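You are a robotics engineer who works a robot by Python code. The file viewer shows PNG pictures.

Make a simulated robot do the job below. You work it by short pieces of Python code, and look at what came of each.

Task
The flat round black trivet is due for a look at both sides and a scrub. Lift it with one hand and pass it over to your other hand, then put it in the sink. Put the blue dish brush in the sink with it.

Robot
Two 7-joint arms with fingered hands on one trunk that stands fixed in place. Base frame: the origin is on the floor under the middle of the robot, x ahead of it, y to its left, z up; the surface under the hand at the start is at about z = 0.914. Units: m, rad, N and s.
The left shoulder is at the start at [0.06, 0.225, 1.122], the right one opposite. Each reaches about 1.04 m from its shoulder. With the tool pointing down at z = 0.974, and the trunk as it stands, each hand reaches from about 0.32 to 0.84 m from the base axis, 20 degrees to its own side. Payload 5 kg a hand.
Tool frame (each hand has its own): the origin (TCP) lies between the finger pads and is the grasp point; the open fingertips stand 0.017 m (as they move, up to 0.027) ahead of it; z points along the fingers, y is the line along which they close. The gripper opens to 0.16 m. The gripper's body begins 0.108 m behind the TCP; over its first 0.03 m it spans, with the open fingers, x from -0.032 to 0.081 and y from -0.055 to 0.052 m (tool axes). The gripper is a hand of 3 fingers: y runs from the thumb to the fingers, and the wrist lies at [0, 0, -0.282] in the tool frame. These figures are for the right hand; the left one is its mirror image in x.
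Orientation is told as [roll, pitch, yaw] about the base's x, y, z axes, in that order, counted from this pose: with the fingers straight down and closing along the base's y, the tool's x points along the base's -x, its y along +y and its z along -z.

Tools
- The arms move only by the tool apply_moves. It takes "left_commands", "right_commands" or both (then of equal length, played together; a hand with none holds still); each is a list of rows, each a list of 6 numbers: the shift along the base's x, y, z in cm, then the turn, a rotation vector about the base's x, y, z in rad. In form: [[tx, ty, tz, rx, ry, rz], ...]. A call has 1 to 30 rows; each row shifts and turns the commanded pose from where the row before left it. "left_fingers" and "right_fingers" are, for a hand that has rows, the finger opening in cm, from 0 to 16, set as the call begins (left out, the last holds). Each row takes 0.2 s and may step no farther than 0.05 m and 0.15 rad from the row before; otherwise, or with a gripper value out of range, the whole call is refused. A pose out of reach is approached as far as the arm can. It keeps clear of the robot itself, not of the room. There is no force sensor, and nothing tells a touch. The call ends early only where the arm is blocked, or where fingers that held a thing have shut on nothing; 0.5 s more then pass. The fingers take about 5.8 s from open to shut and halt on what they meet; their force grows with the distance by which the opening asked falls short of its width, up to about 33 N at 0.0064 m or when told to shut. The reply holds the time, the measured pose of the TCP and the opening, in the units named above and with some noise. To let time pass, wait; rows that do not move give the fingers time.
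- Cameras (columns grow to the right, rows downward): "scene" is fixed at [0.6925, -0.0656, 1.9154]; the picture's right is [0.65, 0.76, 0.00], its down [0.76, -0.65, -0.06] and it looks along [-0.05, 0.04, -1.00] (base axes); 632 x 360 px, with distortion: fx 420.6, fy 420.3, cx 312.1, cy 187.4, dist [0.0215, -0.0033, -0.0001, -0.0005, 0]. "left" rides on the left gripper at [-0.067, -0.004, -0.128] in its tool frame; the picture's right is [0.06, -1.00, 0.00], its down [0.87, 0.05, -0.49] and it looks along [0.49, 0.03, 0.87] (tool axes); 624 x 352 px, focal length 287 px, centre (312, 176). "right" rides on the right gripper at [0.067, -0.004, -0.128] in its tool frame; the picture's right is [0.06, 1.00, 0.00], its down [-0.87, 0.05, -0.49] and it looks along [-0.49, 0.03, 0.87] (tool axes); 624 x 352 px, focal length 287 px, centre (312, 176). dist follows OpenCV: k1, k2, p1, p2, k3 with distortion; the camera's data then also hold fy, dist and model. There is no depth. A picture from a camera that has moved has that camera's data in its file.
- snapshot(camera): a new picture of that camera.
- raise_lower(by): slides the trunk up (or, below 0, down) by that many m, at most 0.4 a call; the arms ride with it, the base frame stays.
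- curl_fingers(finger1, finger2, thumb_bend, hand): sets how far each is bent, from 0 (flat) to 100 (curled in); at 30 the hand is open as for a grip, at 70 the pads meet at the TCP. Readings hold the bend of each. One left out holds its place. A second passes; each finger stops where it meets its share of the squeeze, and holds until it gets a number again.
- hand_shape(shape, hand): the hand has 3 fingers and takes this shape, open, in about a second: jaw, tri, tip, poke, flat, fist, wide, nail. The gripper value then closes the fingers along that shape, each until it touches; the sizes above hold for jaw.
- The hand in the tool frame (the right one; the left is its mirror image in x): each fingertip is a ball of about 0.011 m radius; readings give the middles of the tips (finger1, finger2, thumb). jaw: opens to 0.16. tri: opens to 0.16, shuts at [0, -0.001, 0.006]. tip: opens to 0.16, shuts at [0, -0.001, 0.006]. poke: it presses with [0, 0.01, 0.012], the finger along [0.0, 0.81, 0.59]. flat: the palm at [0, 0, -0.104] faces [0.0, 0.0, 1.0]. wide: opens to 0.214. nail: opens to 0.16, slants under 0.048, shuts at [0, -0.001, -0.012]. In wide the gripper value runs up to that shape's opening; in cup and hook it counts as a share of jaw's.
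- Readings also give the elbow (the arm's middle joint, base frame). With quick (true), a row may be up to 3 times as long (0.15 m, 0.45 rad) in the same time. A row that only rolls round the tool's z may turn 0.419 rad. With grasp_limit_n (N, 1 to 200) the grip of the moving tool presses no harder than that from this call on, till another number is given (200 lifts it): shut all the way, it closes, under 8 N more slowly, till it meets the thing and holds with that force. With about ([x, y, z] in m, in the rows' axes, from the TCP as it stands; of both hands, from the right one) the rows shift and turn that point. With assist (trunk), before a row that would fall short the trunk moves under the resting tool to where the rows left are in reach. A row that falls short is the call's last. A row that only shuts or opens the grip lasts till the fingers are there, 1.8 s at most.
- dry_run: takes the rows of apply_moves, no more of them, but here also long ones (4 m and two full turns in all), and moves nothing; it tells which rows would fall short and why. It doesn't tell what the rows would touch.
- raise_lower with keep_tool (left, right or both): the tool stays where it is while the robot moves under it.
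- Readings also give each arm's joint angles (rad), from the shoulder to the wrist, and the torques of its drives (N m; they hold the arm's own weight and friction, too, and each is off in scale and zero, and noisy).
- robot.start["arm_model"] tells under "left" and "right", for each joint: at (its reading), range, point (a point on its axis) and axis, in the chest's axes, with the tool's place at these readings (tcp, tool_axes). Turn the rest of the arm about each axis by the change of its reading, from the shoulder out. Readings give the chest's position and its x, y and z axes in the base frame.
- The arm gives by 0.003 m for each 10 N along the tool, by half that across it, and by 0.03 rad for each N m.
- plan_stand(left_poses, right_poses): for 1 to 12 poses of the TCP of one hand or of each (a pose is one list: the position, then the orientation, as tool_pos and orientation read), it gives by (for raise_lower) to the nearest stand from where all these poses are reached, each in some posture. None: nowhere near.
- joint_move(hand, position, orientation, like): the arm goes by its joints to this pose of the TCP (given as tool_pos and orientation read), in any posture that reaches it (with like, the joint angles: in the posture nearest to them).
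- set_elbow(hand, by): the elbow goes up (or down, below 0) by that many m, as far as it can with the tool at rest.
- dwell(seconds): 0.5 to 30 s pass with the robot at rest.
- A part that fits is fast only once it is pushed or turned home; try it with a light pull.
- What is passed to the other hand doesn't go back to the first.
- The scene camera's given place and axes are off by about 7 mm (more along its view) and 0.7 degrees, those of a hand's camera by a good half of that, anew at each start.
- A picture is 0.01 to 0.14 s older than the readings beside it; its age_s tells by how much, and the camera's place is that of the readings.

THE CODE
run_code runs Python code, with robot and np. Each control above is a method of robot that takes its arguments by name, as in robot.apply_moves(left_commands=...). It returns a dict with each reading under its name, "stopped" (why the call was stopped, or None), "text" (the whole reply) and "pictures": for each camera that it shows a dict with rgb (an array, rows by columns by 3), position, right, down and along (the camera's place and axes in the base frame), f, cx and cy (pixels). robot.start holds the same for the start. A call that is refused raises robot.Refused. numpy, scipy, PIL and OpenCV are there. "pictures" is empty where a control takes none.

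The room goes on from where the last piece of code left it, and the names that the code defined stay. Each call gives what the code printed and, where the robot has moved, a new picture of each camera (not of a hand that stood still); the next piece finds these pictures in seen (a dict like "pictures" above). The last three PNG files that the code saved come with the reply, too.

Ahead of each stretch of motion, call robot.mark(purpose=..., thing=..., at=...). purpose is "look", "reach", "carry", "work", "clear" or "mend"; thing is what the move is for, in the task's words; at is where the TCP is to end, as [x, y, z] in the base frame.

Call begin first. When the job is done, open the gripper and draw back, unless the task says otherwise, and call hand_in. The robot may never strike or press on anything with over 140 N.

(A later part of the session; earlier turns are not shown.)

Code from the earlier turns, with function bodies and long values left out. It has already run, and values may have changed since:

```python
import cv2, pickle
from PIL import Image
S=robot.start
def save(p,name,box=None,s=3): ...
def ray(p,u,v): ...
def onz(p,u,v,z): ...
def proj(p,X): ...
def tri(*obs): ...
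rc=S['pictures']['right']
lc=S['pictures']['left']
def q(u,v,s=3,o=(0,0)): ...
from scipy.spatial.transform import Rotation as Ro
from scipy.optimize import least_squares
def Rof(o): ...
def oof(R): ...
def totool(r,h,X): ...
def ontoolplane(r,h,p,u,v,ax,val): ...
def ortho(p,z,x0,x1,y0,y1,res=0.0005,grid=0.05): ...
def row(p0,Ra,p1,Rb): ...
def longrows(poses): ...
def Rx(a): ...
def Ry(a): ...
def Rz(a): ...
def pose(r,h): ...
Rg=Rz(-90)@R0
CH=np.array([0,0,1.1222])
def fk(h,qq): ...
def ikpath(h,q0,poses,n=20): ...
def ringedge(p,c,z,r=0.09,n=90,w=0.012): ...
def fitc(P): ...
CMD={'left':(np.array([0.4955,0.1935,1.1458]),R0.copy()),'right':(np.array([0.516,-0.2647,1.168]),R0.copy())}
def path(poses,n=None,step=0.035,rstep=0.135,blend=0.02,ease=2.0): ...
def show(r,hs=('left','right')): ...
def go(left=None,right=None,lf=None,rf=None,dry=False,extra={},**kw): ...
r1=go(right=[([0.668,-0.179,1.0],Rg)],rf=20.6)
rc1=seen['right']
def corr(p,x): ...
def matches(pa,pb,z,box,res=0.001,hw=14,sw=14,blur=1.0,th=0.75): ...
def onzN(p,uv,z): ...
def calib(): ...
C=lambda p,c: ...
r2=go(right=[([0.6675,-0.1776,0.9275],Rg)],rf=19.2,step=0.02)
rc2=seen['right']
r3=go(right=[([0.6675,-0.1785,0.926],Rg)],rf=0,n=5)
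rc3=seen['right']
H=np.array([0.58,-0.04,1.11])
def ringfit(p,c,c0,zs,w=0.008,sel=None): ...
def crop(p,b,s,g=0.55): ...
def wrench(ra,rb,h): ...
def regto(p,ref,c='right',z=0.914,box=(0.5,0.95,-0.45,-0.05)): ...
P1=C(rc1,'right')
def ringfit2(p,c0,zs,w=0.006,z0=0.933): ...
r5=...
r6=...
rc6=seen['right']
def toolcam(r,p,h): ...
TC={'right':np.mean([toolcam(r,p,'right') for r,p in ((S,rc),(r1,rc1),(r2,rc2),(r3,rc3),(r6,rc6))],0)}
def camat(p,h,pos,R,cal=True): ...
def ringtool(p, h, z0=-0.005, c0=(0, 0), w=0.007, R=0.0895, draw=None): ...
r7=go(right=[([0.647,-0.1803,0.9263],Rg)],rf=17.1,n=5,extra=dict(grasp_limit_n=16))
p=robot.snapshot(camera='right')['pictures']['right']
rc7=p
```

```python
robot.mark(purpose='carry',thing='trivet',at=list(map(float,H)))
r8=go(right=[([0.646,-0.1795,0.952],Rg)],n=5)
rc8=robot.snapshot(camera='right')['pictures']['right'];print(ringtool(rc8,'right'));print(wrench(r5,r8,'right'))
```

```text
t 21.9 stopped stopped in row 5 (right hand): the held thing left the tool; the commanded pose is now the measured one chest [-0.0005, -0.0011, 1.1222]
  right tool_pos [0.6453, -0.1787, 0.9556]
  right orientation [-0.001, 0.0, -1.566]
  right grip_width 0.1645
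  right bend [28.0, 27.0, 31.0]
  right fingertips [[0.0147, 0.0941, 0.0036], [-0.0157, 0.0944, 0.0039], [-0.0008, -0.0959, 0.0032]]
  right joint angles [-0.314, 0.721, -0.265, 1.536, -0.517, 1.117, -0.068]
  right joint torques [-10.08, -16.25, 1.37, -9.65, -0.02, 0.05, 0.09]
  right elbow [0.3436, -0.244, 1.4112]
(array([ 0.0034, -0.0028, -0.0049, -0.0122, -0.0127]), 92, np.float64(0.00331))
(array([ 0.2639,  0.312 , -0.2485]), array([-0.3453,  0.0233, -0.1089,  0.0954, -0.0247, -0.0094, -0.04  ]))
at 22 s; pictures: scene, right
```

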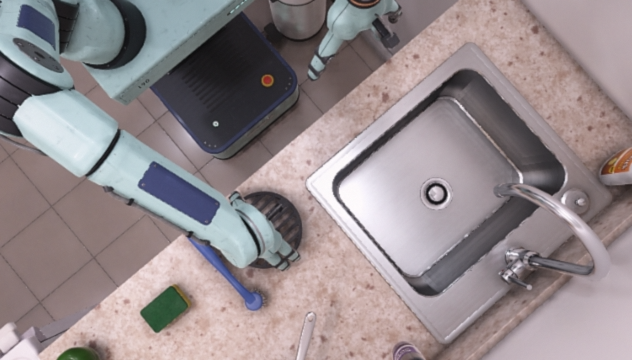

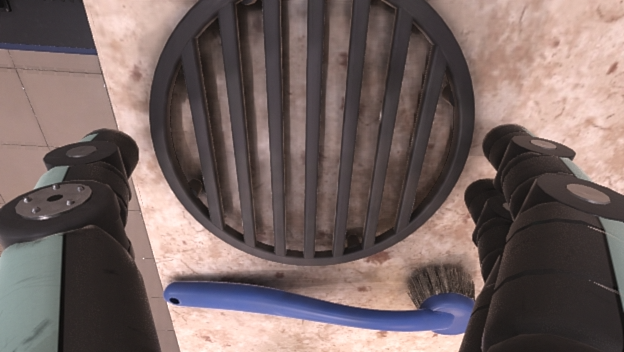

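```python
rc8=seen['right']
P8=regto(rc8,P1)
print(ringfit2(P8,(0.644,-0.179),(0.932,)))
im=ortho(P8,0.914,0.50,0.78,-0.33,-0.06,res=0.00025,grid=0.02);Image.fromarray((255*(im/255.)**0.6).astype(np.uint8)).save('a.png')
def Rpinch(psi,phi): return Rz(psi)@Ry(-(90-phi))@Rg
for psi,phi in ((0,10),(25,10),(40,10),(50,10),(40,0)):
    Rp=Rpinch(psi,phi);G=np.array([0.512,-0.18,0.93]);Rd=Rz(psi)@Rg
    ps=[CMD['right'],([0.645,-0.179,0.927],Rg),([0.572,-0.17,0.927],Rd),([0.56,-0.175,0.97],Rd),(G-Rp[:,2]*0.06,Rp),(G,Rp)]
    print(psi,phi,robot.dry_run(right_commands=longrows(ps))['text'].split('\n')[0])
    ikpath('right',r8['right_joint angles'],ps[:1]+ps[3:])
```

```text
81 [ 0.0012 -0.0001  0.002  -0.001   0.0006 -0.0035] 4.617168115639281e-05
[array([ 0.6462, -0.1816,  0.0895])]
0 10 right hand would fall short: row 4, 5 (row 4: joint 4 at its end (1 is at the shoulder); short by 0.061 m and 0.768 rad; the last pose is in reach with the trunk moved by -0.4 m; with assist the robot looks for a place from which the rows are in reach)
[ 0.56  -0.175  0.97 ] q [-0.4   0.54 -0.29  1.85 -0.53  0.99  0.07] elbow [ 0.282 -0.259  1.457] wrist [ 0.56  -0.175  1.252] smin 0.161 err 0.0000
[ 0.4529 -0.18    0.9404] q [-1.09  1.72 -0.67  2.88  1.56 -2.29  1.95] elbow [0.262 0.123 1.154] wrist [ 0.175 -0.18   0.989] smin 0.062 err 0.0000
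[ 0.512 -0.18   0.93 ] q [-0.97  1.55 -0.77  2.74  1.29 -2.2   1.65] elbow [0.311 0.079 1.21 ] wrist [ 0.235 -0.18   0.979] smin 0.074 err 0.0000
25 10 right hand would fall short: row 4, 5 (row 4: joint 4 at its end (1 is at the shoulder); short by 0.057 m and 0.698 rad; the last pose is in reach with the trunk moved by -0.35 m; with assist the robot looks for a place from which the rows are in reach)
[ 0.56  -0.175  0.97 ] q [-0.33  0.53 -0.19  1.85 -0.6   1.01 -0.32] elbow [ 0.285 -0.273  1.454] wrist [ 0.56  -0.175  1.252] smin 0.161 err 0.0000
[ 0.4584 -0.205   0.9404] q [ 0.36  0.89 -0.38  2.77 -0.25 -2.2   0.2 ] elbow [ 0.367 -0.426  1.289] wrist [ 0.207 -0.322  0.989] smin 0.065 err 0.0000
[ 0.512 -0.18   0.93 ] q [ 0.26  0.89 -0.27  2.67 -0.11 -2.08  0.23] elbow [ 0.382 -0.391  1.3  ] wrist [ 0.261 -0.297  0.979] smin 0.132 err 0.0000
40 10 right hand would fall short: row 4, 5 (row 4: joint 4 at its end (1 is at the shoulder); short by 0.037 m and 0.471 rad; another posture of the arm reaches the last pose; with assist the robot looks for a place from which the rows are in reach)
[ 0.56  -0.175  0.97 ] q [-0.28  0.52 -0.13  1.85 -0.64  1.02 -0.55] elbow [ 0.286 -0.281  1.452] wrist [ 0.56  -0.175  1.252] smin 0.161 err 0.0000
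[ 0.4667 -0.218   0.9404] q [ 1.83  1.29  1.16  2.57 -0.73 -0.14 -1.21] elbow [-0.006 -0.621  1.081] wrist [ 0.254 -0.396  0.989] smin 0.081 err 0.0000
[ 0.512 -0.18   0.93 ] q [ 1.58  1.27  1.06  2.52 -0.59 -0.36 -1.19] elbow [ 0.09  -0.626  1.085] wrist [ 0.299 -0.358  0.979] smin 0.105 err 0.0000
50 10 every row is in reach
[ 0.56  -0.175  0.97 ] q [-0.25  0.52 -0.09  1.85 -0.67  1.02 -0.71] elbow [ 0.287 -0.286  1.45 ] wrist [ 0.56  -0.175  1.252] smin 0.161 err 0.0000
[ 0.474  -0.2253  0.9404] q [ 1.79  1.26  1.21  2.41 -0.02  0.23 -2.06] elbow [ 0.011 -0.624  1.091] wrist [ 0.296 -0.438  0.989] smin 0.113 err 0.0000
[ 0.512 -0.18   0.93 ] q [ 1.62  1.34  1.17  2.39  0.03  0.05 -2.02] elbow [ 0.076 -0.623  1.061] wrist [ 0.334 -0.393  0.979] smin 0.186 err 0.0000
40 0 right hand would fall short: row 4 (row 4: joint 4 at its end (1 is at the shoulder); short by 0.042 m and 0.576 rad; another posture of the arm reaches the last pose; with assist the robot looks for a place from which the rows are in reach)
[ 0.56  -0.175  0.97 ] q [-0.28  0.52 -0.13  1.85 -0.64  1.02 -0.55] elbow [ 0.286 -0.281  1.452] wrist [ 0.56  -0.175  1.252] smin 0.161 err 0.0000
[ 0.466  -0.2186  0.93  ] q [ 1.99  1.68  1.2   2.48 -1.04  0.18 -1.28] elbow [-0.067 -0.56   0.936] wrist [ 0.25 -0.4   0.93] smin 0.084 err 0.0000
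[ 0.512 -0.18   0.93 ] q [ 1.72  1.57  1.1   2.45 -0.94 -0.15 -1.17] elbow [ 0.034 -0.597  0.969] wrist [ 0.296 -0.361  0.93 ] smin 0.083 err 0.0000
at 26 s; pictures: scene, a.png
```

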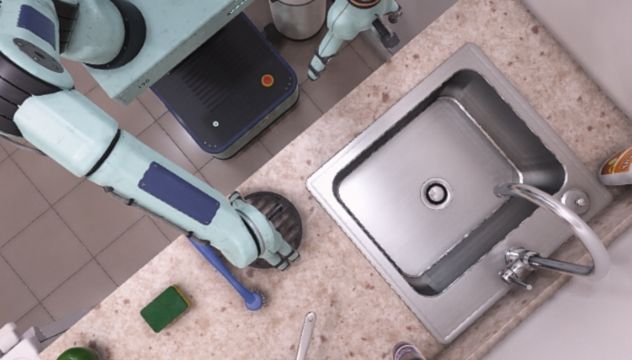

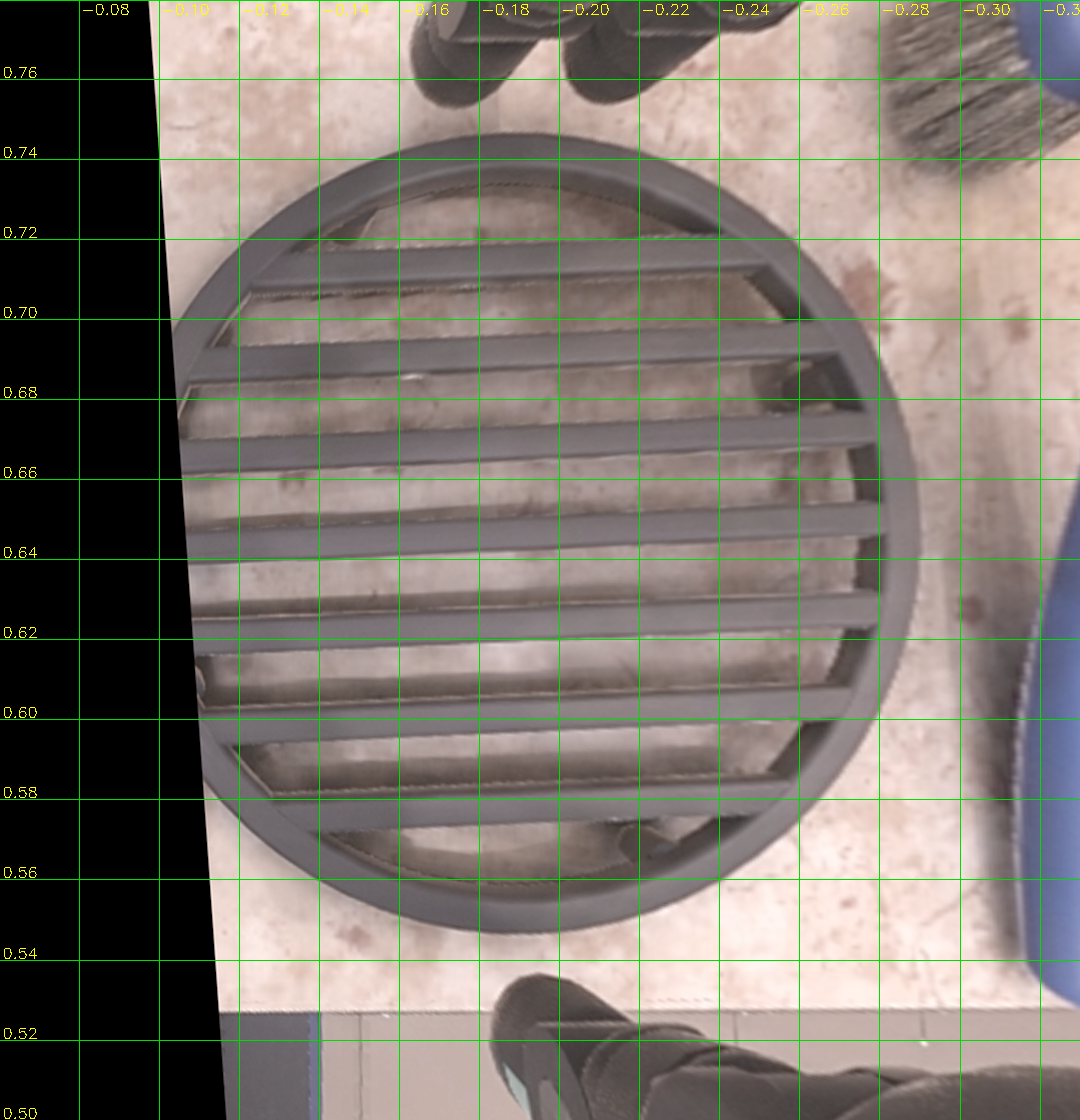

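```python
def about(ps,c,R): return (np.array(c)+R@(np.array(ps[0])-c),R@ps[1])
Rd=Rz(30)@Rg
for psi,phi in ((55,8),(62,8)):
    Rp=Rpinch(psi,phi);G=np.array([0.511,-0.21,0.925]);piv=np.array([0.64,-0.18,0.914])
    ps=[CMD['right'],([0.563,-0.18,0.927],Rd),([0.503,-0.215,0.975],Rpinch(psi-5,45)),(G+[-0.045,-0.015,0],Rp),(G,Rp)]
    ps+=[about((G,Rp),piv,Ry(a)) for a in (30,60,90)]
    print(psi,phi,robot.dry_run(right_commands=longrows(ps))['text'].split('\n')[0])
    ikpath('right',r8['right_joint angles'],ps)
def Rplane(nyaw,lean):
    # tool y horizontal at heading nyaw (deg); the wrist leans toward base +y side by lean (deg) within the plate's plane
    y=np.array([np.cos(np.radians(nyaw)),np.sin(np.radians(nyaw)),0]);s=np.cross([0,0,1],y);s=s*np.sign(s[1])
    z=-np.cos(np.radians(lean))*np.array([0,0,1.])-np.sin(np.radians(lean))*s
    return np.c_[np.cross(y,z),y,z]
def Rlay(head,alpha):
    # hand points along heading, alpha below level, two fingers beneath
    h=np.array([np.cos(np.radians(head)),np.sin(np.radians(head)),0]);a=np.radians(alpha)
    z=h*np.cos(a)-np.array([0,0,1.])*np.sin(a);y=-h*np.sin(a)-np.array([0,0,1.])*np.cos(a)
    return np.c_[np.cross(y,z),y,z]
for ny in (180,165):
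  RL=Rplane(ny,40);HL=np.array([0.63,-0.04,1.11])
  for head,end in ((-60,[0.78,0.24,0.78]),(-30,[0.81,0.22,0.78])):
    ps=[CMD['left'],(HL-0.08*RL[:,2],RL),(HL,RL),([0.8,0.14,1.1],Rlay(head,75)),([0.82,0.14,0.91],Rlay(head,70)),(end,Rlay(head,45))]
    print(ny,head,robot.dry_run(left_commands=longrows(ps))['text'].split('\n')[0])
    ikpath('left',S['left_joint angles'],ps)
```

```text
55 8 every row is in reach
[ 0.563 -0.18   0.927] q [-0.27  0.59 -0.17  1.87 -0.6   0.9  -0.36] elbow [ 0.307 -0.273  1.437] wrist [ 0.563 -0.18   1.209] smin 0.161 err 0.0000
[ 0.503 -0.215  0.975] q [ 1.3   0.41  1.1   2.4   0.19  0.19 -1.55] elbow [ 0.14  -0.501  1.405] wrist [ 0.375 -0.368  1.174] smin 0.098 err 0.0000
[ 0.466 -0.225  0.925] q [ 1.78  1.31  1.18  2.33 -0.15  0.4  -2.08] elbow [ 0.012 -0.622  1.072] wrist [ 0.306 -0.454  0.964] smin 0.118 err 0.0000
[ 0.511 -0.21   0.925] q [ 1.65  1.33  1.18  2.26 -0.12  0.34 -2.04] elbow [ 0.064 -0.624  1.062] wrist [ 0.351 -0.439  0.964] smin 0.194 err 0.0000
[ 0.5338 -0.21    0.988 ] q [ 1.42  0.81  1.16  2.2   0.16  0.49 -1.57] elbow [ 0.142 -0.591  1.27 ] wrist [ 0.415 -0.439  1.102] smin 0.195 err 0.0000
[ 0.585  -0.21    1.0312] q [ 0.95  0.61  0.81  1.81 -0.01  1.02 -1.06] elbow [ 0.231 -0.509  1.352] wrist [ 0.539 -0.439  1.189] smin 0.176 err 0.0000
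[ 0.651 -0.21   1.043] q [ 0.56  0.86  0.57  1.18 -0.36  1.71 -0.72] elbow [ 0.346 -0.453  1.292] wrist [ 0.69  -0.439  1.203] smin 0.119 err 0.0000
62 8 every row is in reach
[ 0.563 -0.18   0.927] q [-0.27  0.59 -0.17  1.87 -0.6   0.9  -0.36] elbow [ 0.307 -0.273  1.437] wrist [ 0.563 -0.18   1.209] smin 0.161 err 0.0000
[ 0.503 -0.215  0.975] q [ 1.21  0.4   0.98  2.33  0.27  0.36 -1.81] elbow [ 0.152 -0.493  1.409] wrist [ 0.395 -0.382  1.174] smin 0.118 err 0.0000
[ 0.466 -0.225  0.925] q [ 1.67  1.18  1.09  2.24  0.06  0.6  -2.36] elbow [ 0.057 -0.628  1.121] wrist [ 0.335 -0.471  0.964] smin 0.132 err 0.0000
[ 0.511 -0.21   0.925] q [ 1.55  1.21  1.09  2.16  0.09  0.55 -2.32] elbow [ 0.103 -0.626  1.109] wrist [ 0.38  -0.456  0.964] smin 0.198 err 0.0000
[ 0.5338 -0.21    0.988 ] q [ 1.3   0.77  1.    2.1   0.27  0.73 -1.82] elbow [ 0.17  -0.578  1.283] wrist [ 0.44  -0.456  1.087] smin 0.187 err 0.0000
[ 0.585  -0.21    1.0312] q [ 0.89  0.66  0.71  1.74  0.06  1.17 -1.24] elbow [ 0.248 -0.509  1.338] wrist [ 0.553 -0.456  1.164] smin 0.175 err 0.0000
[ 0.651 -0.21   1.043] q [ 0.57  0.89  0.51  1.17 -0.25  1.76 -0.84] elbow [ 0.351 -0.456  1.28 ] wrist [ 0.69  -0.456  1.174] smin 0.119 err 0.0000
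180 -60 every row is in reach
[0.63   0.0114 1.1713] q [-0.3   0.54 -0.13  1.4   0.05  1.4   2.76] elbow [0.29  0.275 1.45 ] wrist [0.63  0.193 1.387] smin 0.143 err 0.0000
[ 0.63 -0.04  1.11] q [-0.33  0.62 -0.12  1.48  0.15  1.19  2.8 ] elbow [0.311 0.253 1.437] wrist [0.63  0.141 1.326] smin 0.151 err 0.0000
[0.8  0.14 1.1 ] q [-0.18  1.   -0.12  0.56 -0.58  1.77  1.65] elbow [0.414 0.231 1.317] wrist [0.764 0.203 1.372] smin 0.046 err 0.0000
[0.82 0.14 0.91] q [-0.03  1.08 -0.01  0.9  -0.36  1.16  1.8 ] elbow [0.433 0.267 1.271] wrist [0.772 0.223 1.175] smin 0.051 err 0.0000
[0.78 0.24 0.78] q [ 0.58  1.15  0.44  1.22 -0.06  0.7   1.32] elbow [0.388 0.453 1.178] wrist [0.68  0.412 0.979] smin 0.097 err 0.0000
180 -30 every row is in reach
[0.63   0.0114 1.1713] q [-0.3   0.54 -0.13  1.4   0.05  1.4   2.76] elbow [0.29  0.275 1.45 ] wrist [0.63  0.193 1.387] smin 0.143 err 0.0000
[ 0.63 -0.04  1.11] q [-0.33  0.62 -0.12  1.48  0.15  1.19  2.8 ] elbow [0.311 0.253 1.437] wrist [0.63  0.141 1.326] smin 0.151 err 0.0000
[0.8  0.14 1.1 ] q [-0.3   0.89 -0.27  0.82 -0.47  1.48  2.3 ] elbow [0.384 0.219 1.363] wrist [0.737 0.176 1.372] smin 0.081 err 0.0000
[0.82 0.14 0.91] q [-0.17  1.   -0.19  1.13 -0.27  0.85  2.46] elbow [0.414 0.238 1.315] wrist [0.737 0.188 1.175] smin 0.084 err 0.0000
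[0.81 0.22 0.78] q [ 0.47  1.08  0.36  1.52 -0.14 -0.02  2.26] elbow [0.397 0.426 1.218] wrist [0.637 0.32  0.979] smin 0.126 err 0.0000
165 -60 every row is in reach
[0.6433 0.0097 1.1713] q [-0.25  0.71 -0.1   1.1  -0.13  1.76  2.47] elbow [0.343 0.256 1.409] wrist [0.69  0.185 1.387] smin 0.115 err 0.0000
[ 0.63 -0.04  1.11] q [-0.3   0.74 -0.09  1.26  0.    1.51  2.54] elbow [0.346 0.239 1.406] wrist [0.677 0.135 1.326] smin 0.116 err 0.0000
[0.8  0.14 1.1 ] q [-0.19  1.   -0.13  0.56 -0.57  1.77  1.65] elbow [0.414 0.231 1.317] wrist [0.764 0.203 1.372] smin 0.046 err 0.0000
[0.82 0.14 0.91] q [-0.03  1.08 -0.02  0.9  -0.35  1.16  1.79] elbow [0.433 0.266 1.272] wrist [0.772 0.223 1.175] smin 0.051 err 0.0000
[0.78 0.24 0.78] q [ 0.58  1.15  0.43  1.22 -0.05  0.7   1.31] elbow [0.389 0.452 1.178] wrist [0.68  0.412 0.979] smin 0.097 err 0.0000
165 -30 every row is in reach
[0.6433 0.0097 1.1713] q [-0.25  0.71 -0.1   1.1  -0.13  1.76  2.47] elbow [0.343 0.256 1.409] wrist [0.69  0.185 1.387] smin 0.115 err 0.0000
[ 0.63 -0.04  1.11] q [-0.3   0.74 -0.09  1.26  0.    1.51  2.54] elbow [0.346 0.239 1.406] wrist [0.677 0.135 1.326] smin 0.116 err 0.0000
[0.8  0.14 1.1 ] q [-0.3   0.89 -0.28  0.82 -0.46  1.48  2.3 ] elbow [0.384 0.218 1.363] wrist [0.737 0.176 1.372] smin 0.081 err 0.0000
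[0.82 0.14 0.91] q [-0.18  1.   -0.2   1.13 -0.26  0.85  2.46] elbow [0.414 0.237 1.316] wrist [0.737 0.188 1.175] smin 0.084 err 0.0000
[0.81 0.22 0.78] q [ 0.47  1.08  0.36  1.52 -0.13 -0.02  2.25] elbow [0.397 0.426 1.218] wrist [0.637 0.32  0.979] smin 0.126 err 0.0000
at 30 s; pictures: scene
```

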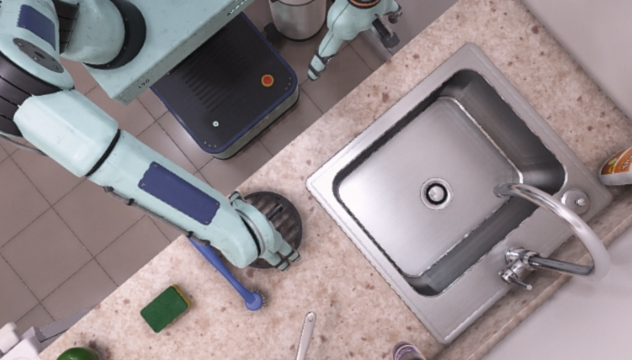

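```python
ims=[robot.snapshot(camera='right')['pictures']['right'] for i in range(4)]
def edges(p):
    g=np.asarray(p['rgb']).astype(float).mean(2)
    return [int(np.argmax(g[153,100:150]>110)+100),int(520-np.argmax(g[147,520:470:-1]>110))]
print([edges(p) for p in [rc8]+ims])
d=abs(np.asarray(ims[-1]['rgb']).astype(float)-np.asarray(rc8['rgb']))
save(np.vstack([ims[-1]['rgb'],np.clip(d*4,0,255)]),'a.png',s=2)
```

```text
[[139, 481], [139, 520], [139, 481], [139, 481], [139, 481]]
at 32 s; pictures: a.png
```

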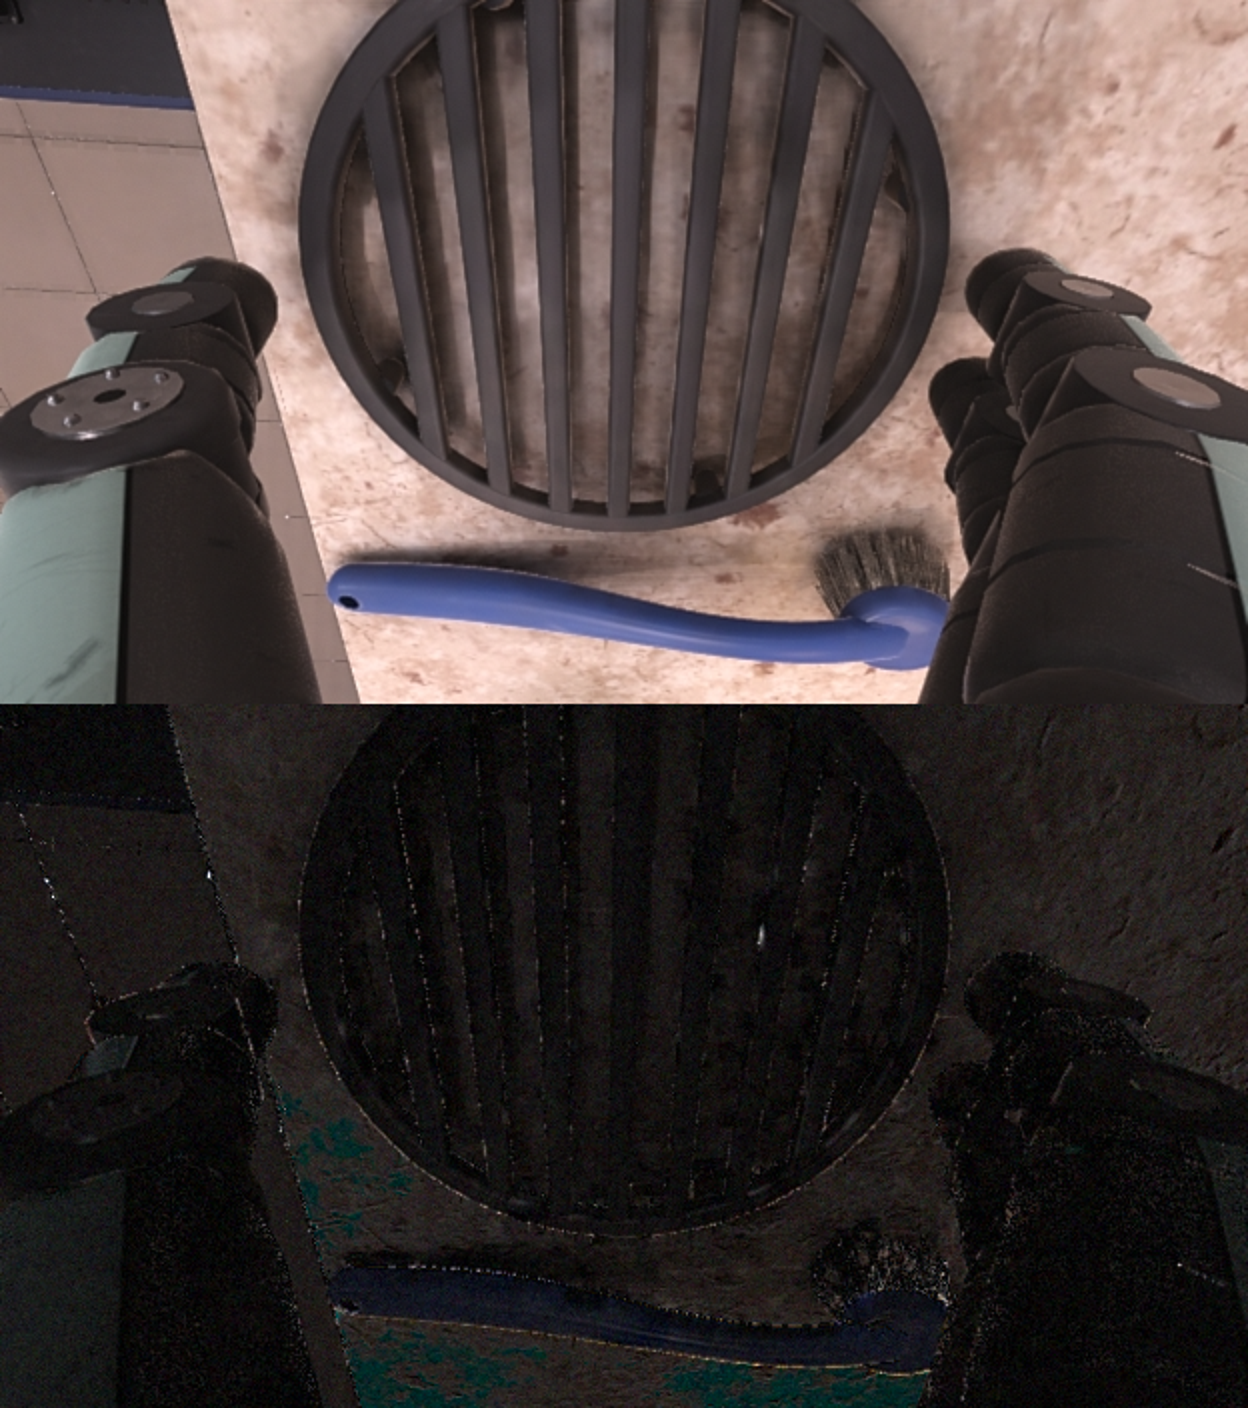

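```python
robot.mark(purpose='mend',thing='trivet',at=[0.646,-0.1816,0.928])
r9=go(right=[([0.646,-0.1816,0.928],Rg)],rf=18.9,n=7)
r10=robot.apply_moves(right_commands=[[0]*6],right_fingers=17.0,grasp_limit_n=18);show(r10,['right'])
rc10=robot.snapshot(camera='right')['pictures']['right'];print(ringtool(rc10,'right'))
robot.mark(purpose='work',thing='trivet',at=[0.563,-0.18,0.921])
r11=go(right=[([0.615,-0.18,0.928],Rd)],n=8)
rc11=robot.snapshot(camera='right')['pictures']['right'];print(ringtool(rc11,'right'))
```

```text
t 34.4 stopped None chest [-0.0006, -0.0011, 1.1222]
  right tool_pos [0.6448, -0.1817, 0.9264]
  right orientation [-0.003, 0.0, -1.566]
  right grip_width 0.1897
  right bend [19.0, 19.0, 10.0]
  right fingertips [[0.0152, 0.1055, -0.0027], [-0.015, 0.1047, -0.0027], [-0.0003, -0.1069, -0.0026]]
  right joint angles [-0.293, 0.754, -0.264, 1.553, -0.499, 1.052, -0.051]
  right joint torques [-10.64, -17.42, 1.57, -9.35, 0.06, 0.0, 0.11]
  right elbow [0.3515, -0.242, 1.4001]
t 35.6 stopped None chest [-0.0007, -0.001, 1.1222]
  right tool_pos [0.646, -0.1822, 0.9281]
  right orientation [-0.001, 0.0, -1.569]
  right grip_width 0.1788
  right bend [25.0, 25.0, 22.0]
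  right fingertips [[0.0142, 0.097, 0.0019], [-0.0153, 0.0975, 0.0007], [0.0003, -0.0988, 0.0]]
  right joint angles [-0.293, 0.754, -0.264, 1.552, -0.499, 1.054, -0.051]
  right joint torques [-10.01, -16.46, 1.32, -8.78, -0.13, -0.05, 0.04]
  right elbow [0.3548, -0.2429, 1.4016]
(array([-0.0001,  0.0002, -0.0053, -0.0018, -0.0033]), 77, np.float64(3e-05))
t 37.7 stopped None chest [-0.0007, -0.0009, 1.1222]
  right tool_pos [0.6148, -0.1785, 0.9279]
  right orientation [0.0, 0.0, -1.053]
  right grip_width 0.1745
  right bend [25.0, 25.0, 23.0]
  right fingertips [[0.0153, 0.0973, 0.0019], [-0.0153, 0.0975, 0.0007], [-0.0004, -0.0987, 0.0013]]
  right joint angles [-0.239, 0.682, -0.155, 1.676, -0.6, 1.004, -0.442]
  right joint torques [-9.3, -14.68, 1.93, -7.14, -0.13, 0.44, -0.13]
  right elbow [0.3361, -0.2661, 1.4138]
(array([-0.    ,  0.0006, -0.005 ,  0.001 , -0.0045]), 93, np.float64(5e-05))
at 38 s; pictures: scene, right
```

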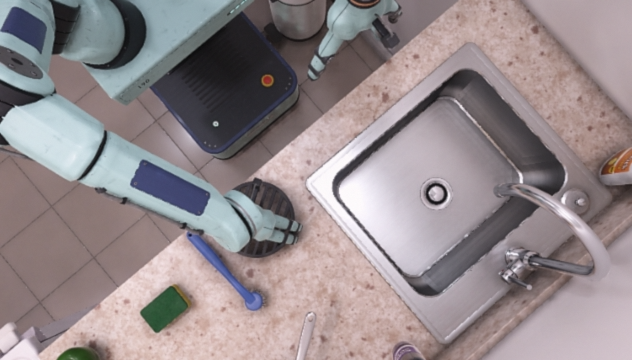

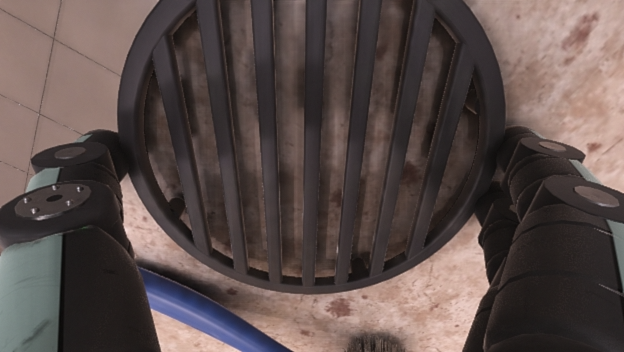

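```python
A=(np.array([0.566,-0.18,0.9275]),Rd)
B=about(A,np.array([0.566+0.047,-0.18,0.914]),Ry(-6.3));print(B[0])
r12=go(right=[([0.570,-0.18,0.928],Rd),B],step=0.012,rstep=0.04,blend=0.003)
rc12=robot.snapshot(camera='right')['pictures']['right'];print(ringtool(rc12,'right'))
```

```text
[ 0.5648 -0.18    0.9223]
t 39.7 stopped None chest [-0.0006, -0.0009, 1.1223]
  right tool_pos [0.5655, -0.1783, 0.9242]
  right orientation [0.093, -0.054, -1.048]
  right grip_width 0.1748
  right bend [25.0, 25.0, 23.0]
  right fingertips [[0.0148, 0.0974, 0.0015], [-0.0146, 0.0969, 0.0022], [-0.0008, -0.0982, 0.0013]]
  right joint angles [-0.311, 0.55, -0.206, 1.97, -0.632, 0.716, -0.227]
  right joint torques [-5.43, -11.66, 0.34, -4.42, -0.2, 0.59, -0.01]
  right elbow [0.2936, -0.2741, 1.4471]
(array([-0.0006,  0.0001, -0.0029, -0.0196, -0.0167]), 94, np.float64(7e-05))
at 40 s; pictures: scene, right
```

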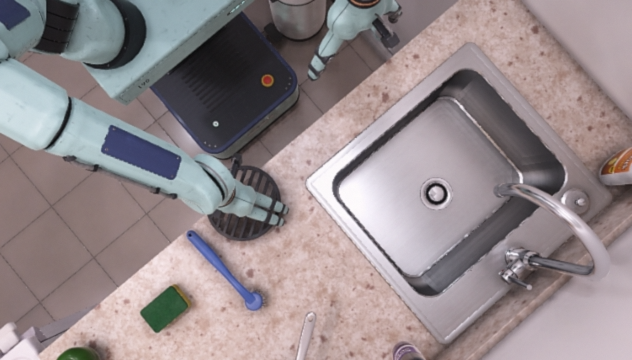

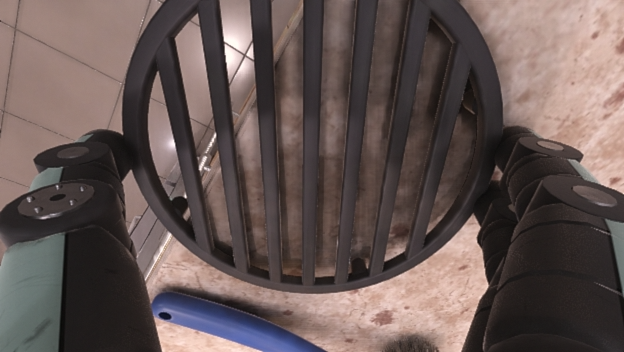

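```python
def ringbase(r,x,h='right'):
    p,R=fk(h,r[h+'_joint angles'])[:2];p=(p+np.array(r[h+'_tool_pos'])+[0,0,r['chest position'][2]-CH[2]])/2;R=Rof(r[h+'_orientation'])
    return p+R@x[:3],-R@Ro.from_rotvec([x[3],x[4],0]).apply([0,0,1])
print(ringbase(r12,ringtool(rc12,'right')[0]))
robot.mark(purpose='clear',thing='trivet',at=[0.565,-0.18,0.923])
r13=robot.apply_moves(right_commands=[[0]*6],right_fingers=19.2);show(r13,['right'])
rc13=robot.snapshot(camera='right')['pictures']['right'];x13=ringtool(rc13,'right',z0=-0.003);print(x13,ringbase(r13,x13[0]))
Image.fromarray(crop(rc13,(0,0,624,352),3,0.7)).save('a.png')
```

```text
(array([ 0.5652, -0.1792,  0.9273]), array([-0.1324,  0.0048,  0.9912]))
t 41.1 stopped None chest [-0.0006, -0.0011, 1.1222]
  right tool_pos [0.5628, -0.1807, 0.9209]
  right orientation [0.092, -0.054, -1.05]
  right grip_width 0.1905
  right bend [17.0, 18.0, 8.0]
  right fingertips [[0.0149, 0.1081, -0.004], [-0.0151, 0.1069, -0.0031], [-0.0003, -0.1087, -0.0054]]
  right joint angles [-0.309, 0.553, -0.208, 1.976, -0.63, 0.707, -0.223]
  right joint torques [-8.91, -13.47, 2.29, -8.46, -0.07, 0.03, 0.05]
  right elbow [0.2958, -0.2689, 1.4457]
(array([ 0.0001,  0.0021, -0.0059, -0.02  , -0.0198]), 93, np.float64(9e-05)) (array([ 0.564 , -0.1791,  0.9271]), array([-0.1334,  0.008 ,  0.991 ]))
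at 41 s; pictures: scene, right, a.png
```

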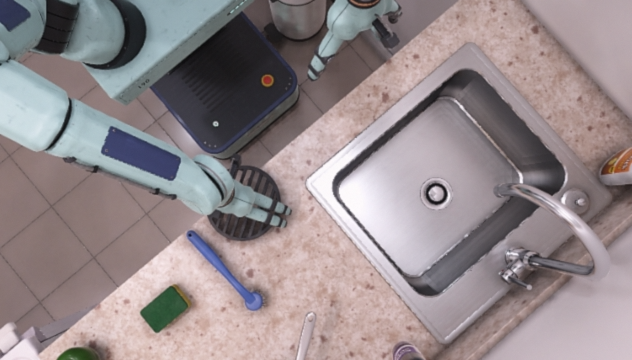

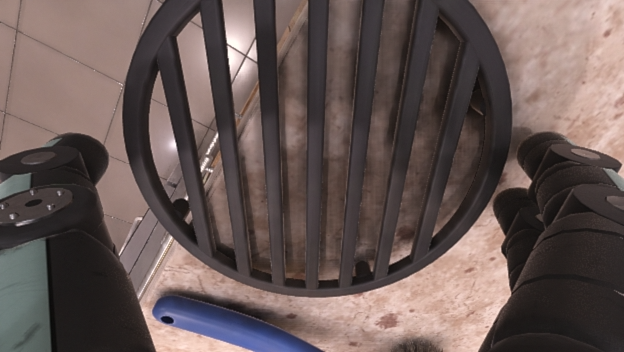

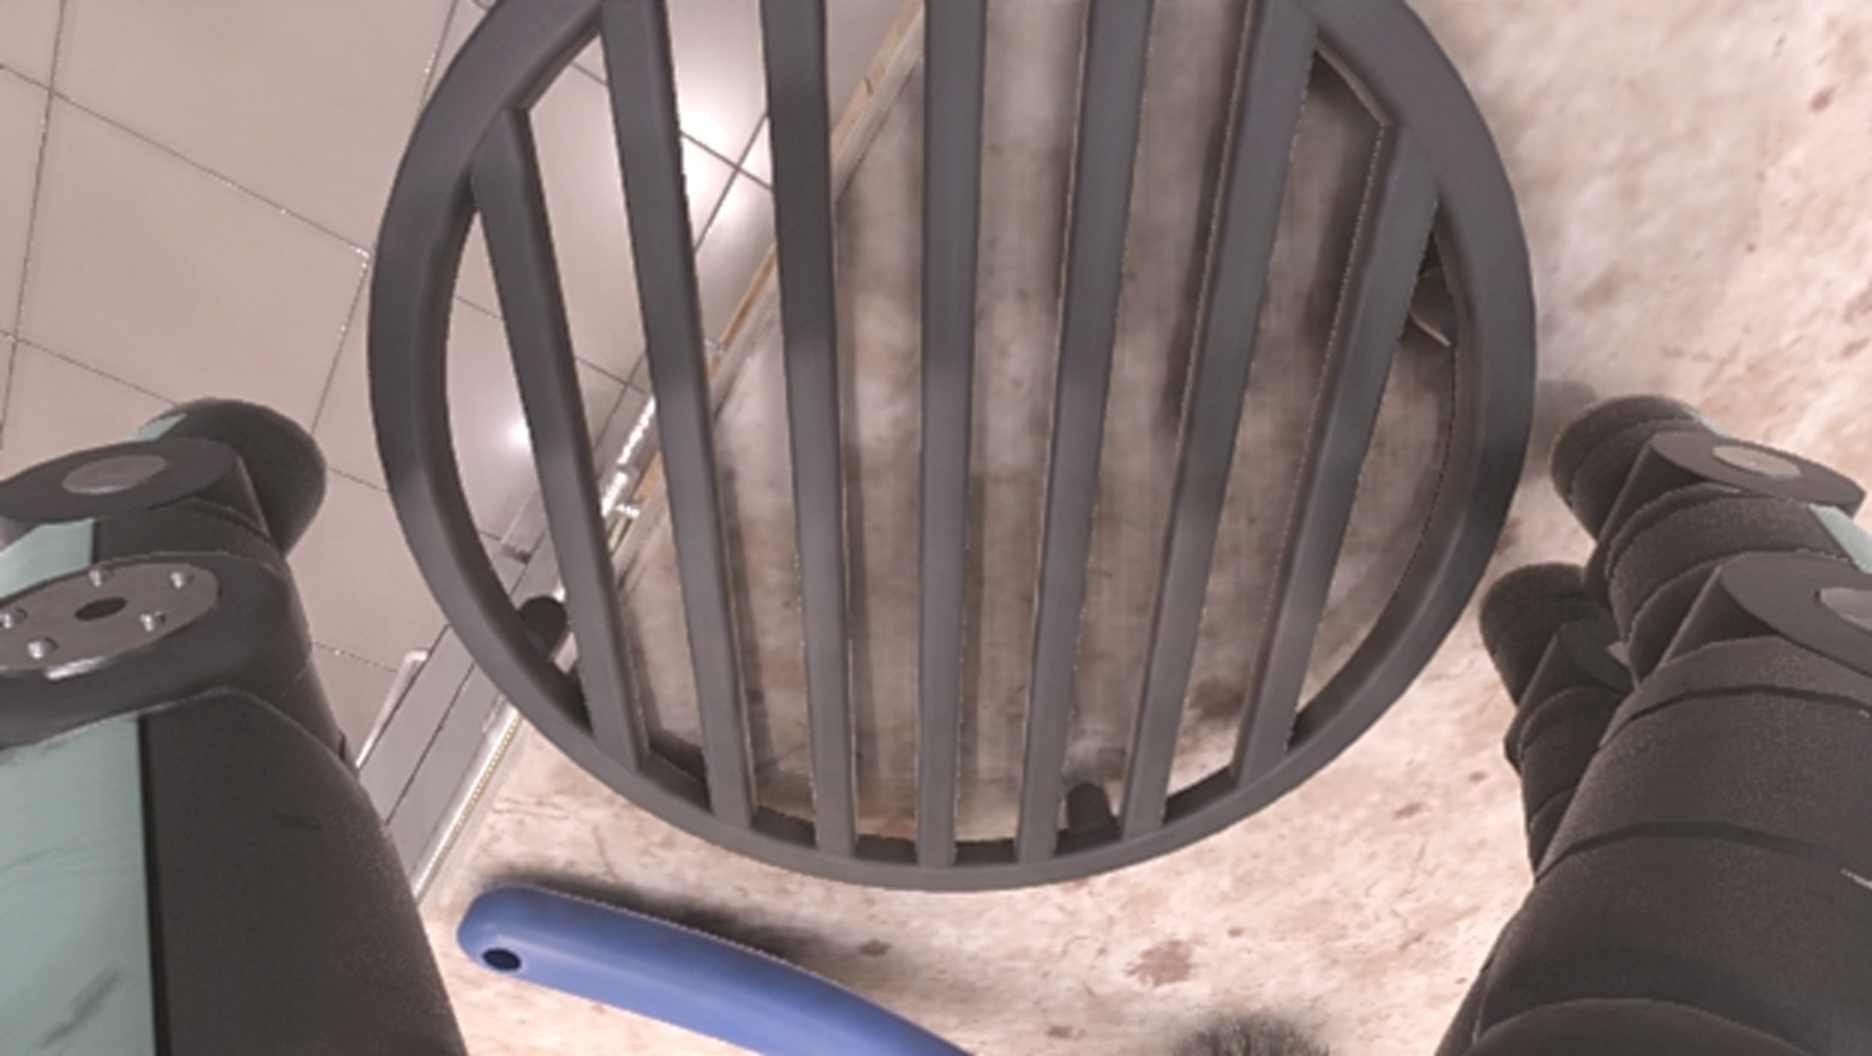

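```python
TCc=np.array([0.5645,-0.179,0.927]);TR=Ry(-7.6)
Rp=TR@Rpinch(57,2)
ball=TCc+TR@np.array([-0.057,-0.026,-0.004]);G=ball-0.006*Rp[:,2];print('G',G,oof(Rp))
PG=G+np.array([-0.045,-0.028,-0.005])
def tipsat(w):
    y=w/2+0.011;z=np.interp(w,[0,0.08,0.16,0.192],[0.006,0.014,0.006,-0.0045]);return np.array([[.015,y,z],[-.015,y,z],[0,-y,z]])
def clear(ps,w):
    T=ps[0]+tipsat(w)@ps[1].T;L=(T-TCc)@TR+[0,0,0.004]
    d=np.hypot(np.maximum(0,np.hypot(L[:,0],L[:,1])-0.0895),np.maximum(0,abs(L[:,2])-0.004))-0.012
    c=np.hypot(np.maximum(0,0.527-T[:,0]),np.maximum(0,T[:,2]-0.914))-0.012
    return d.round(3),c.round(3)
W1=[(CMD['right'][0]+[-0.012,-0.006,0.024],Rpinch(34,74)),(np.array([0.535,-0.198,0.962]),Rpinch(42,62))]
W2=[(np.array([0.485,-0.226,0.95]),Rpinch(55,32)),(PG,Rp)]
for ps in path([CMD['right']]+W1): print(ps[0],clear(ps,0.192))
pp=path([W1[-1]]+W2,n=18)
for i,ps in enumerate(pp[::2]): print(ps[0],clear(ps,max(0.05,0.192-0.037*0.4*i)),clear(ps,max(0.05,0.192-0.08*0.4*i))[0])
print(robot.dry_run(right_commands=longrows([CMD['right']]+W1+W2+[(G,Rp)]))['text'])
ikpath('right',r13['right_joint angles'],[CMD['right']]+W1+W2+[(G,Rp)])
```

```text
G [ 0.5053 -0.21    0.9153] [ 1.6084 -0.1111 -0.58  ]
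[ 0.5648 -0.18    0.9223] (array([0.006, 0.006, 0.006]), array([0.01 , 0.012, 0.043]))
[ 0.5631 -0.1808  0.9256] (array([0.005, 0.005, 0.008]), array([0.016, 0.018, 0.044]))
[ 0.5581 -0.1834  0.9353] (array([0.014, 0.013, 0.013]), array([0.034, 0.035, 0.047]))
[ 0.551  -0.1875  0.9465] (array([0.035, 0.032, 0.019]), array([0.056, 0.056, 0.049]))
[ 0.5431 -0.1926  0.9548] (array([0.054, 0.052, 0.025]), array([0.074, 0.074, 0.051]))
[ 0.537  -0.1966  0.9602] (array([0.068, 0.065, 0.029]), array([0.086, 0.086, 0.052]))
[ 0.535 -0.198  0.962] (array([0.073, 0.07 , 0.03 ]), array([0.09 , 0.09 , 0.052]))
[ 0.535 -0.198  0.962] (array([0.073, 0.07 , 0.03 ]), array([0.09 , 0.09 , 0.052])) [0.073 0.07  0.03 ]
[ 0.5285 -0.2016  0.9604] (array([0.071, 0.068, 0.026]), array([0.087, 0.087, 0.048])) [0.062 0.059 0.016]
[ 0.5156 -0.2089  0.9573] (array([0.074, 0.07 , 0.027]), array([0.086, 0.086, 0.046])) [0.061 0.057 0.009]
[ 0.5027 -0.2161  0.9542] (array([0.077, 0.073, 0.029]), array([0.086, 0.086, 0.046])) [0.055 0.052 0.003]
[ 0.4903 -0.223   0.9507] (array([0.077, 0.074, 0.031]), array([0.085, 0.083, 0.047])) [ 0.048  0.045 -0.   ]
[ 0.4814 -0.2277  0.9437] (array([0.071, 0.069, 0.031]), array([0.082, 0.077, 0.045])) [0.042 0.039 0.002]
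[ 0.4752 -0.2308  0.9343] (array([0.061, 0.059, 0.032]), array([0.078, 0.068, 0.042])) [0.037 0.035 0.008]
[ 0.4692 -0.2337  0.9247] (array([0.049, 0.048, 0.032]), array([0.074, 0.061, 0.041])) [0.032 0.03  0.015]
[ 0.4633 -0.2366  0.9151] (array([0.04 , 0.036, 0.032]), array([0.074, 0.056, 0.041])) [0.031 0.025 0.023]
[ 0.4603 -0.238   0.9103] (array([0.035, 0.027, 0.03 ]), array([0.073, 0.053, 0.044])) [0.032 0.024 0.027]
every row is in reach
right fingertips at the last pose, as now bent (base frame): [[0.478, -0.202, 1.02], [0.503, -0.218, 1.022], [0.514, -0.217, 0.807]]
[ 0.5528 -0.186   0.9463] q [-0.15  0.4  -0.1   2.12 -0.52  0.5  -0.36] elbow [ 0.251 -0.323  1.464] wrist [ 0.488 -0.229  1.217] smin 0.154 err 0.0000
[ 0.535 -0.198  0.962] q [ 0.27  0.28  0.22  2.27 -0.26  0.28 -0.76] elbow [ 0.206 -0.383  1.464] wrist [ 0.437 -0.287  1.211] smin 0.109 err 0.0000
[ 0.485 -0.226  0.95 ] q [ 1.58  0.79  1.23  2.4  -0.16  0.23 -1.58] elbow [ 0.094 -0.596  1.278] wrist [ 0.348 -0.422  1.099] smin 0.097 err 0.0000
[ 0.4603 -0.238   0.9103] q [ 1.86  1.58  1.21  2.2  -0.44  0.68 -2.18] elbow [-0.022 -0.59   0.971] wrist [ 0.307 -0.474  0.9  ] smin 0.166 err 0.0000
[ 0.5053 -0.21    0.9153] q [ 1.73  1.6   1.22  2.16 -0.41  0.56 -2.11] elbow [ 0.033 -0.593  0.96 ] wrist [ 0.352 -0.446  0.905] smin 0.194 err 0.0000
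at 41 s; pictures: scene
```

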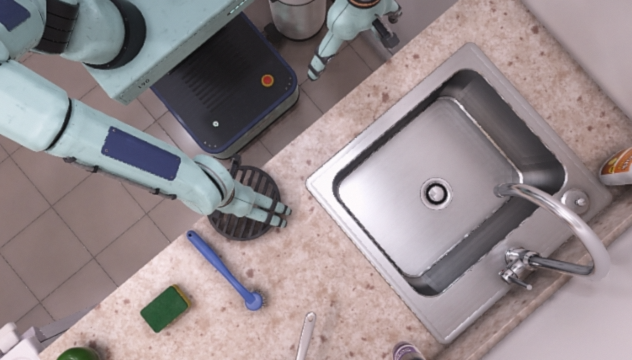

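```python
W1=[(CMD['right'][0]+[-0.010,-0.005,0.022],Rpinch(34,74)),(np.array([0.518,-0.208,0.96]),Rpinch(45,58))]
W2=[(np.array([0.47,-0.236,0.945]),Rpinch(56,32)),(PG,Rp)]
t=robot.dry_run(right_commands=longrows([CMD['right']]+W1+W2))['text'];print(t)
if t.startswith('every'):
    robot.mark(purpose='reach',thing='trivet',at=list(map(float,G)))
    r14=go(right=W1)
    if not r14['stopped']:
        r15=go(right=W2,rf=5.0,n=20)
```

```text
every row is in reach
right fingertips at the last pose, as now bent (base frame): [[0.433, -0.23, 1.015], [0.458, -0.246, 1.017], [0.469, -0.245, 0.802]]
t 43.0 stopped None chest [-0.0007, -0.0011, 1.1225]
  right tool_pos [0.5183, -0.2064, 0.9603]
  right orientation [0.556, 0.003, -0.788]
  right grip_width 0.1912
  right bend [18.0, 18.0, 8.0]
  right fingertips [[0.0152, 0.1065, -0.0039], [-0.0151, 0.1069, -0.0031], [-0.0003, -0.1087, -0.0054]]
  right joint angles [0.513, 0.262, 0.396, 2.334, 0.023, 0.225, -1.131]
  right joint torques [-5.46, -11.36, 4.25, -7.26, 0.16, -0.1, 0.06]
  right elbow [0.1904, -0.4092, 1.46]
t 47.4 stopped None chest [-0.0007, -0.0012, 1.1223]
  right tool_pos [0.4592, -0.2372, 0.9108]
  right orientation [1.613, -0.112, -0.583]
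  right grip_width 0.0503
  right bend [58.0, 58.0, 57.0]
  right fingertips [[0.0154, 0.035, 0.0061], [-0.0145, 0.0348, 0.0061], [0.0003, -0.0378, 0.0052]]
  right joint angles [1.827, 1.485, 1.14, 2.197, -0.204, 0.661, -2.396]
  right joint torques [-1.87, -12.22, 9.11, 5.33, 0.98, 0.82, 0.05]
  right elbow [-0.0071, -0.6012, 1.0016]
at 47 s; pictures: scene, right
```

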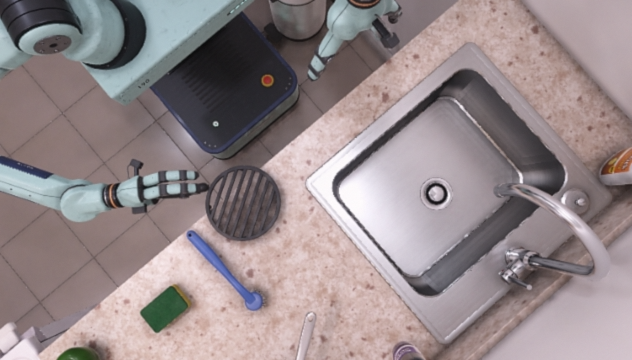

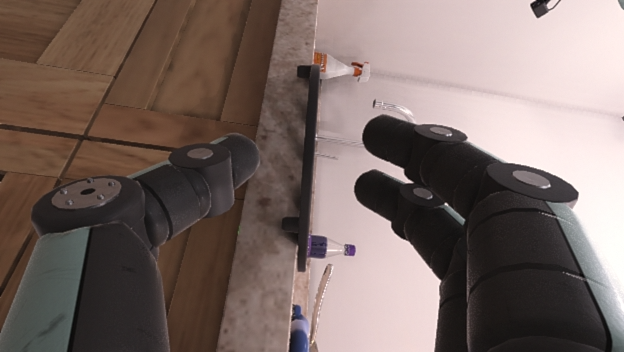

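```python
rc15=seen['right']
P=camat(rc15,'right',[0,0,0],np.eye(3))
def onx(P,u,v,x):
    o,d=ray(P,u,v);return o+d*(x-o[0])/d[0]
print([onx(P,*uv,x)[1:] for uv,x in (((87,192),.012),((200,153),.011),((531,179),.026),((440,131),.025))])
P=camat(rc15,'right',*pose(r15,'right'))
im=crop(rc15,(0,0,624,352),3,0.7)
a=np.radians(np.arange(0,360,4))
for dz in (0,-0.008):
    for u,v in proj(P,TCc+np.c_[.0895*np.cos(a),.0895*np.sin(a),0*a+dz]@TR.T): cv2.circle(im,(int(u*3+1),int(v*3+1)),1,(0,255,0),-1)
for an in np.radians([147,237]):
    u,v=proj(P,TCc+TR@[.085*np.cos(an),.085*np.sin(an),-0.018])[0];cv2.circle(im,(int(u*3+1),int(v*3+1)),4,(255,0,0),-1)
Image.fromarray(im).save('a.png')
r16=go(right=[(G,Rp)],rf=3.2,step=0.015)
```

```text
[array([-0.0707, -0.0518]), array([-0.0474, -0.0171]), array([ 0.0654, -0.053 ]), array([ 0.0546, -0.0108])]
t 48.9 stopped None chest [-0.0007, -0.0012, 1.1224]
  right tool_pos [0.5037, -0.2101, 0.9142]
  right orientation [1.61, -0.112, -0.582]
  right grip_width 0.0326
  right bend [62.0, 62.0, 62.0]
  right fingertips [[0.0152, 0.0258, 0.0064], [-0.0148, 0.0273, 0.0054], [-0.0002, -0.0279, 0.0046]]
  right joint angles [1.698, 1.522, 1.157, 2.162, -0.169, 0.55, -2.337]
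  right joint torques [-2.59, -11.83, 9.35, 5.53, 0.85, 0.75, 0.12]
  right elbow [0.0444, -0.6051, 0.9886]
at 49 s; pictures: scene, right, a.png
```

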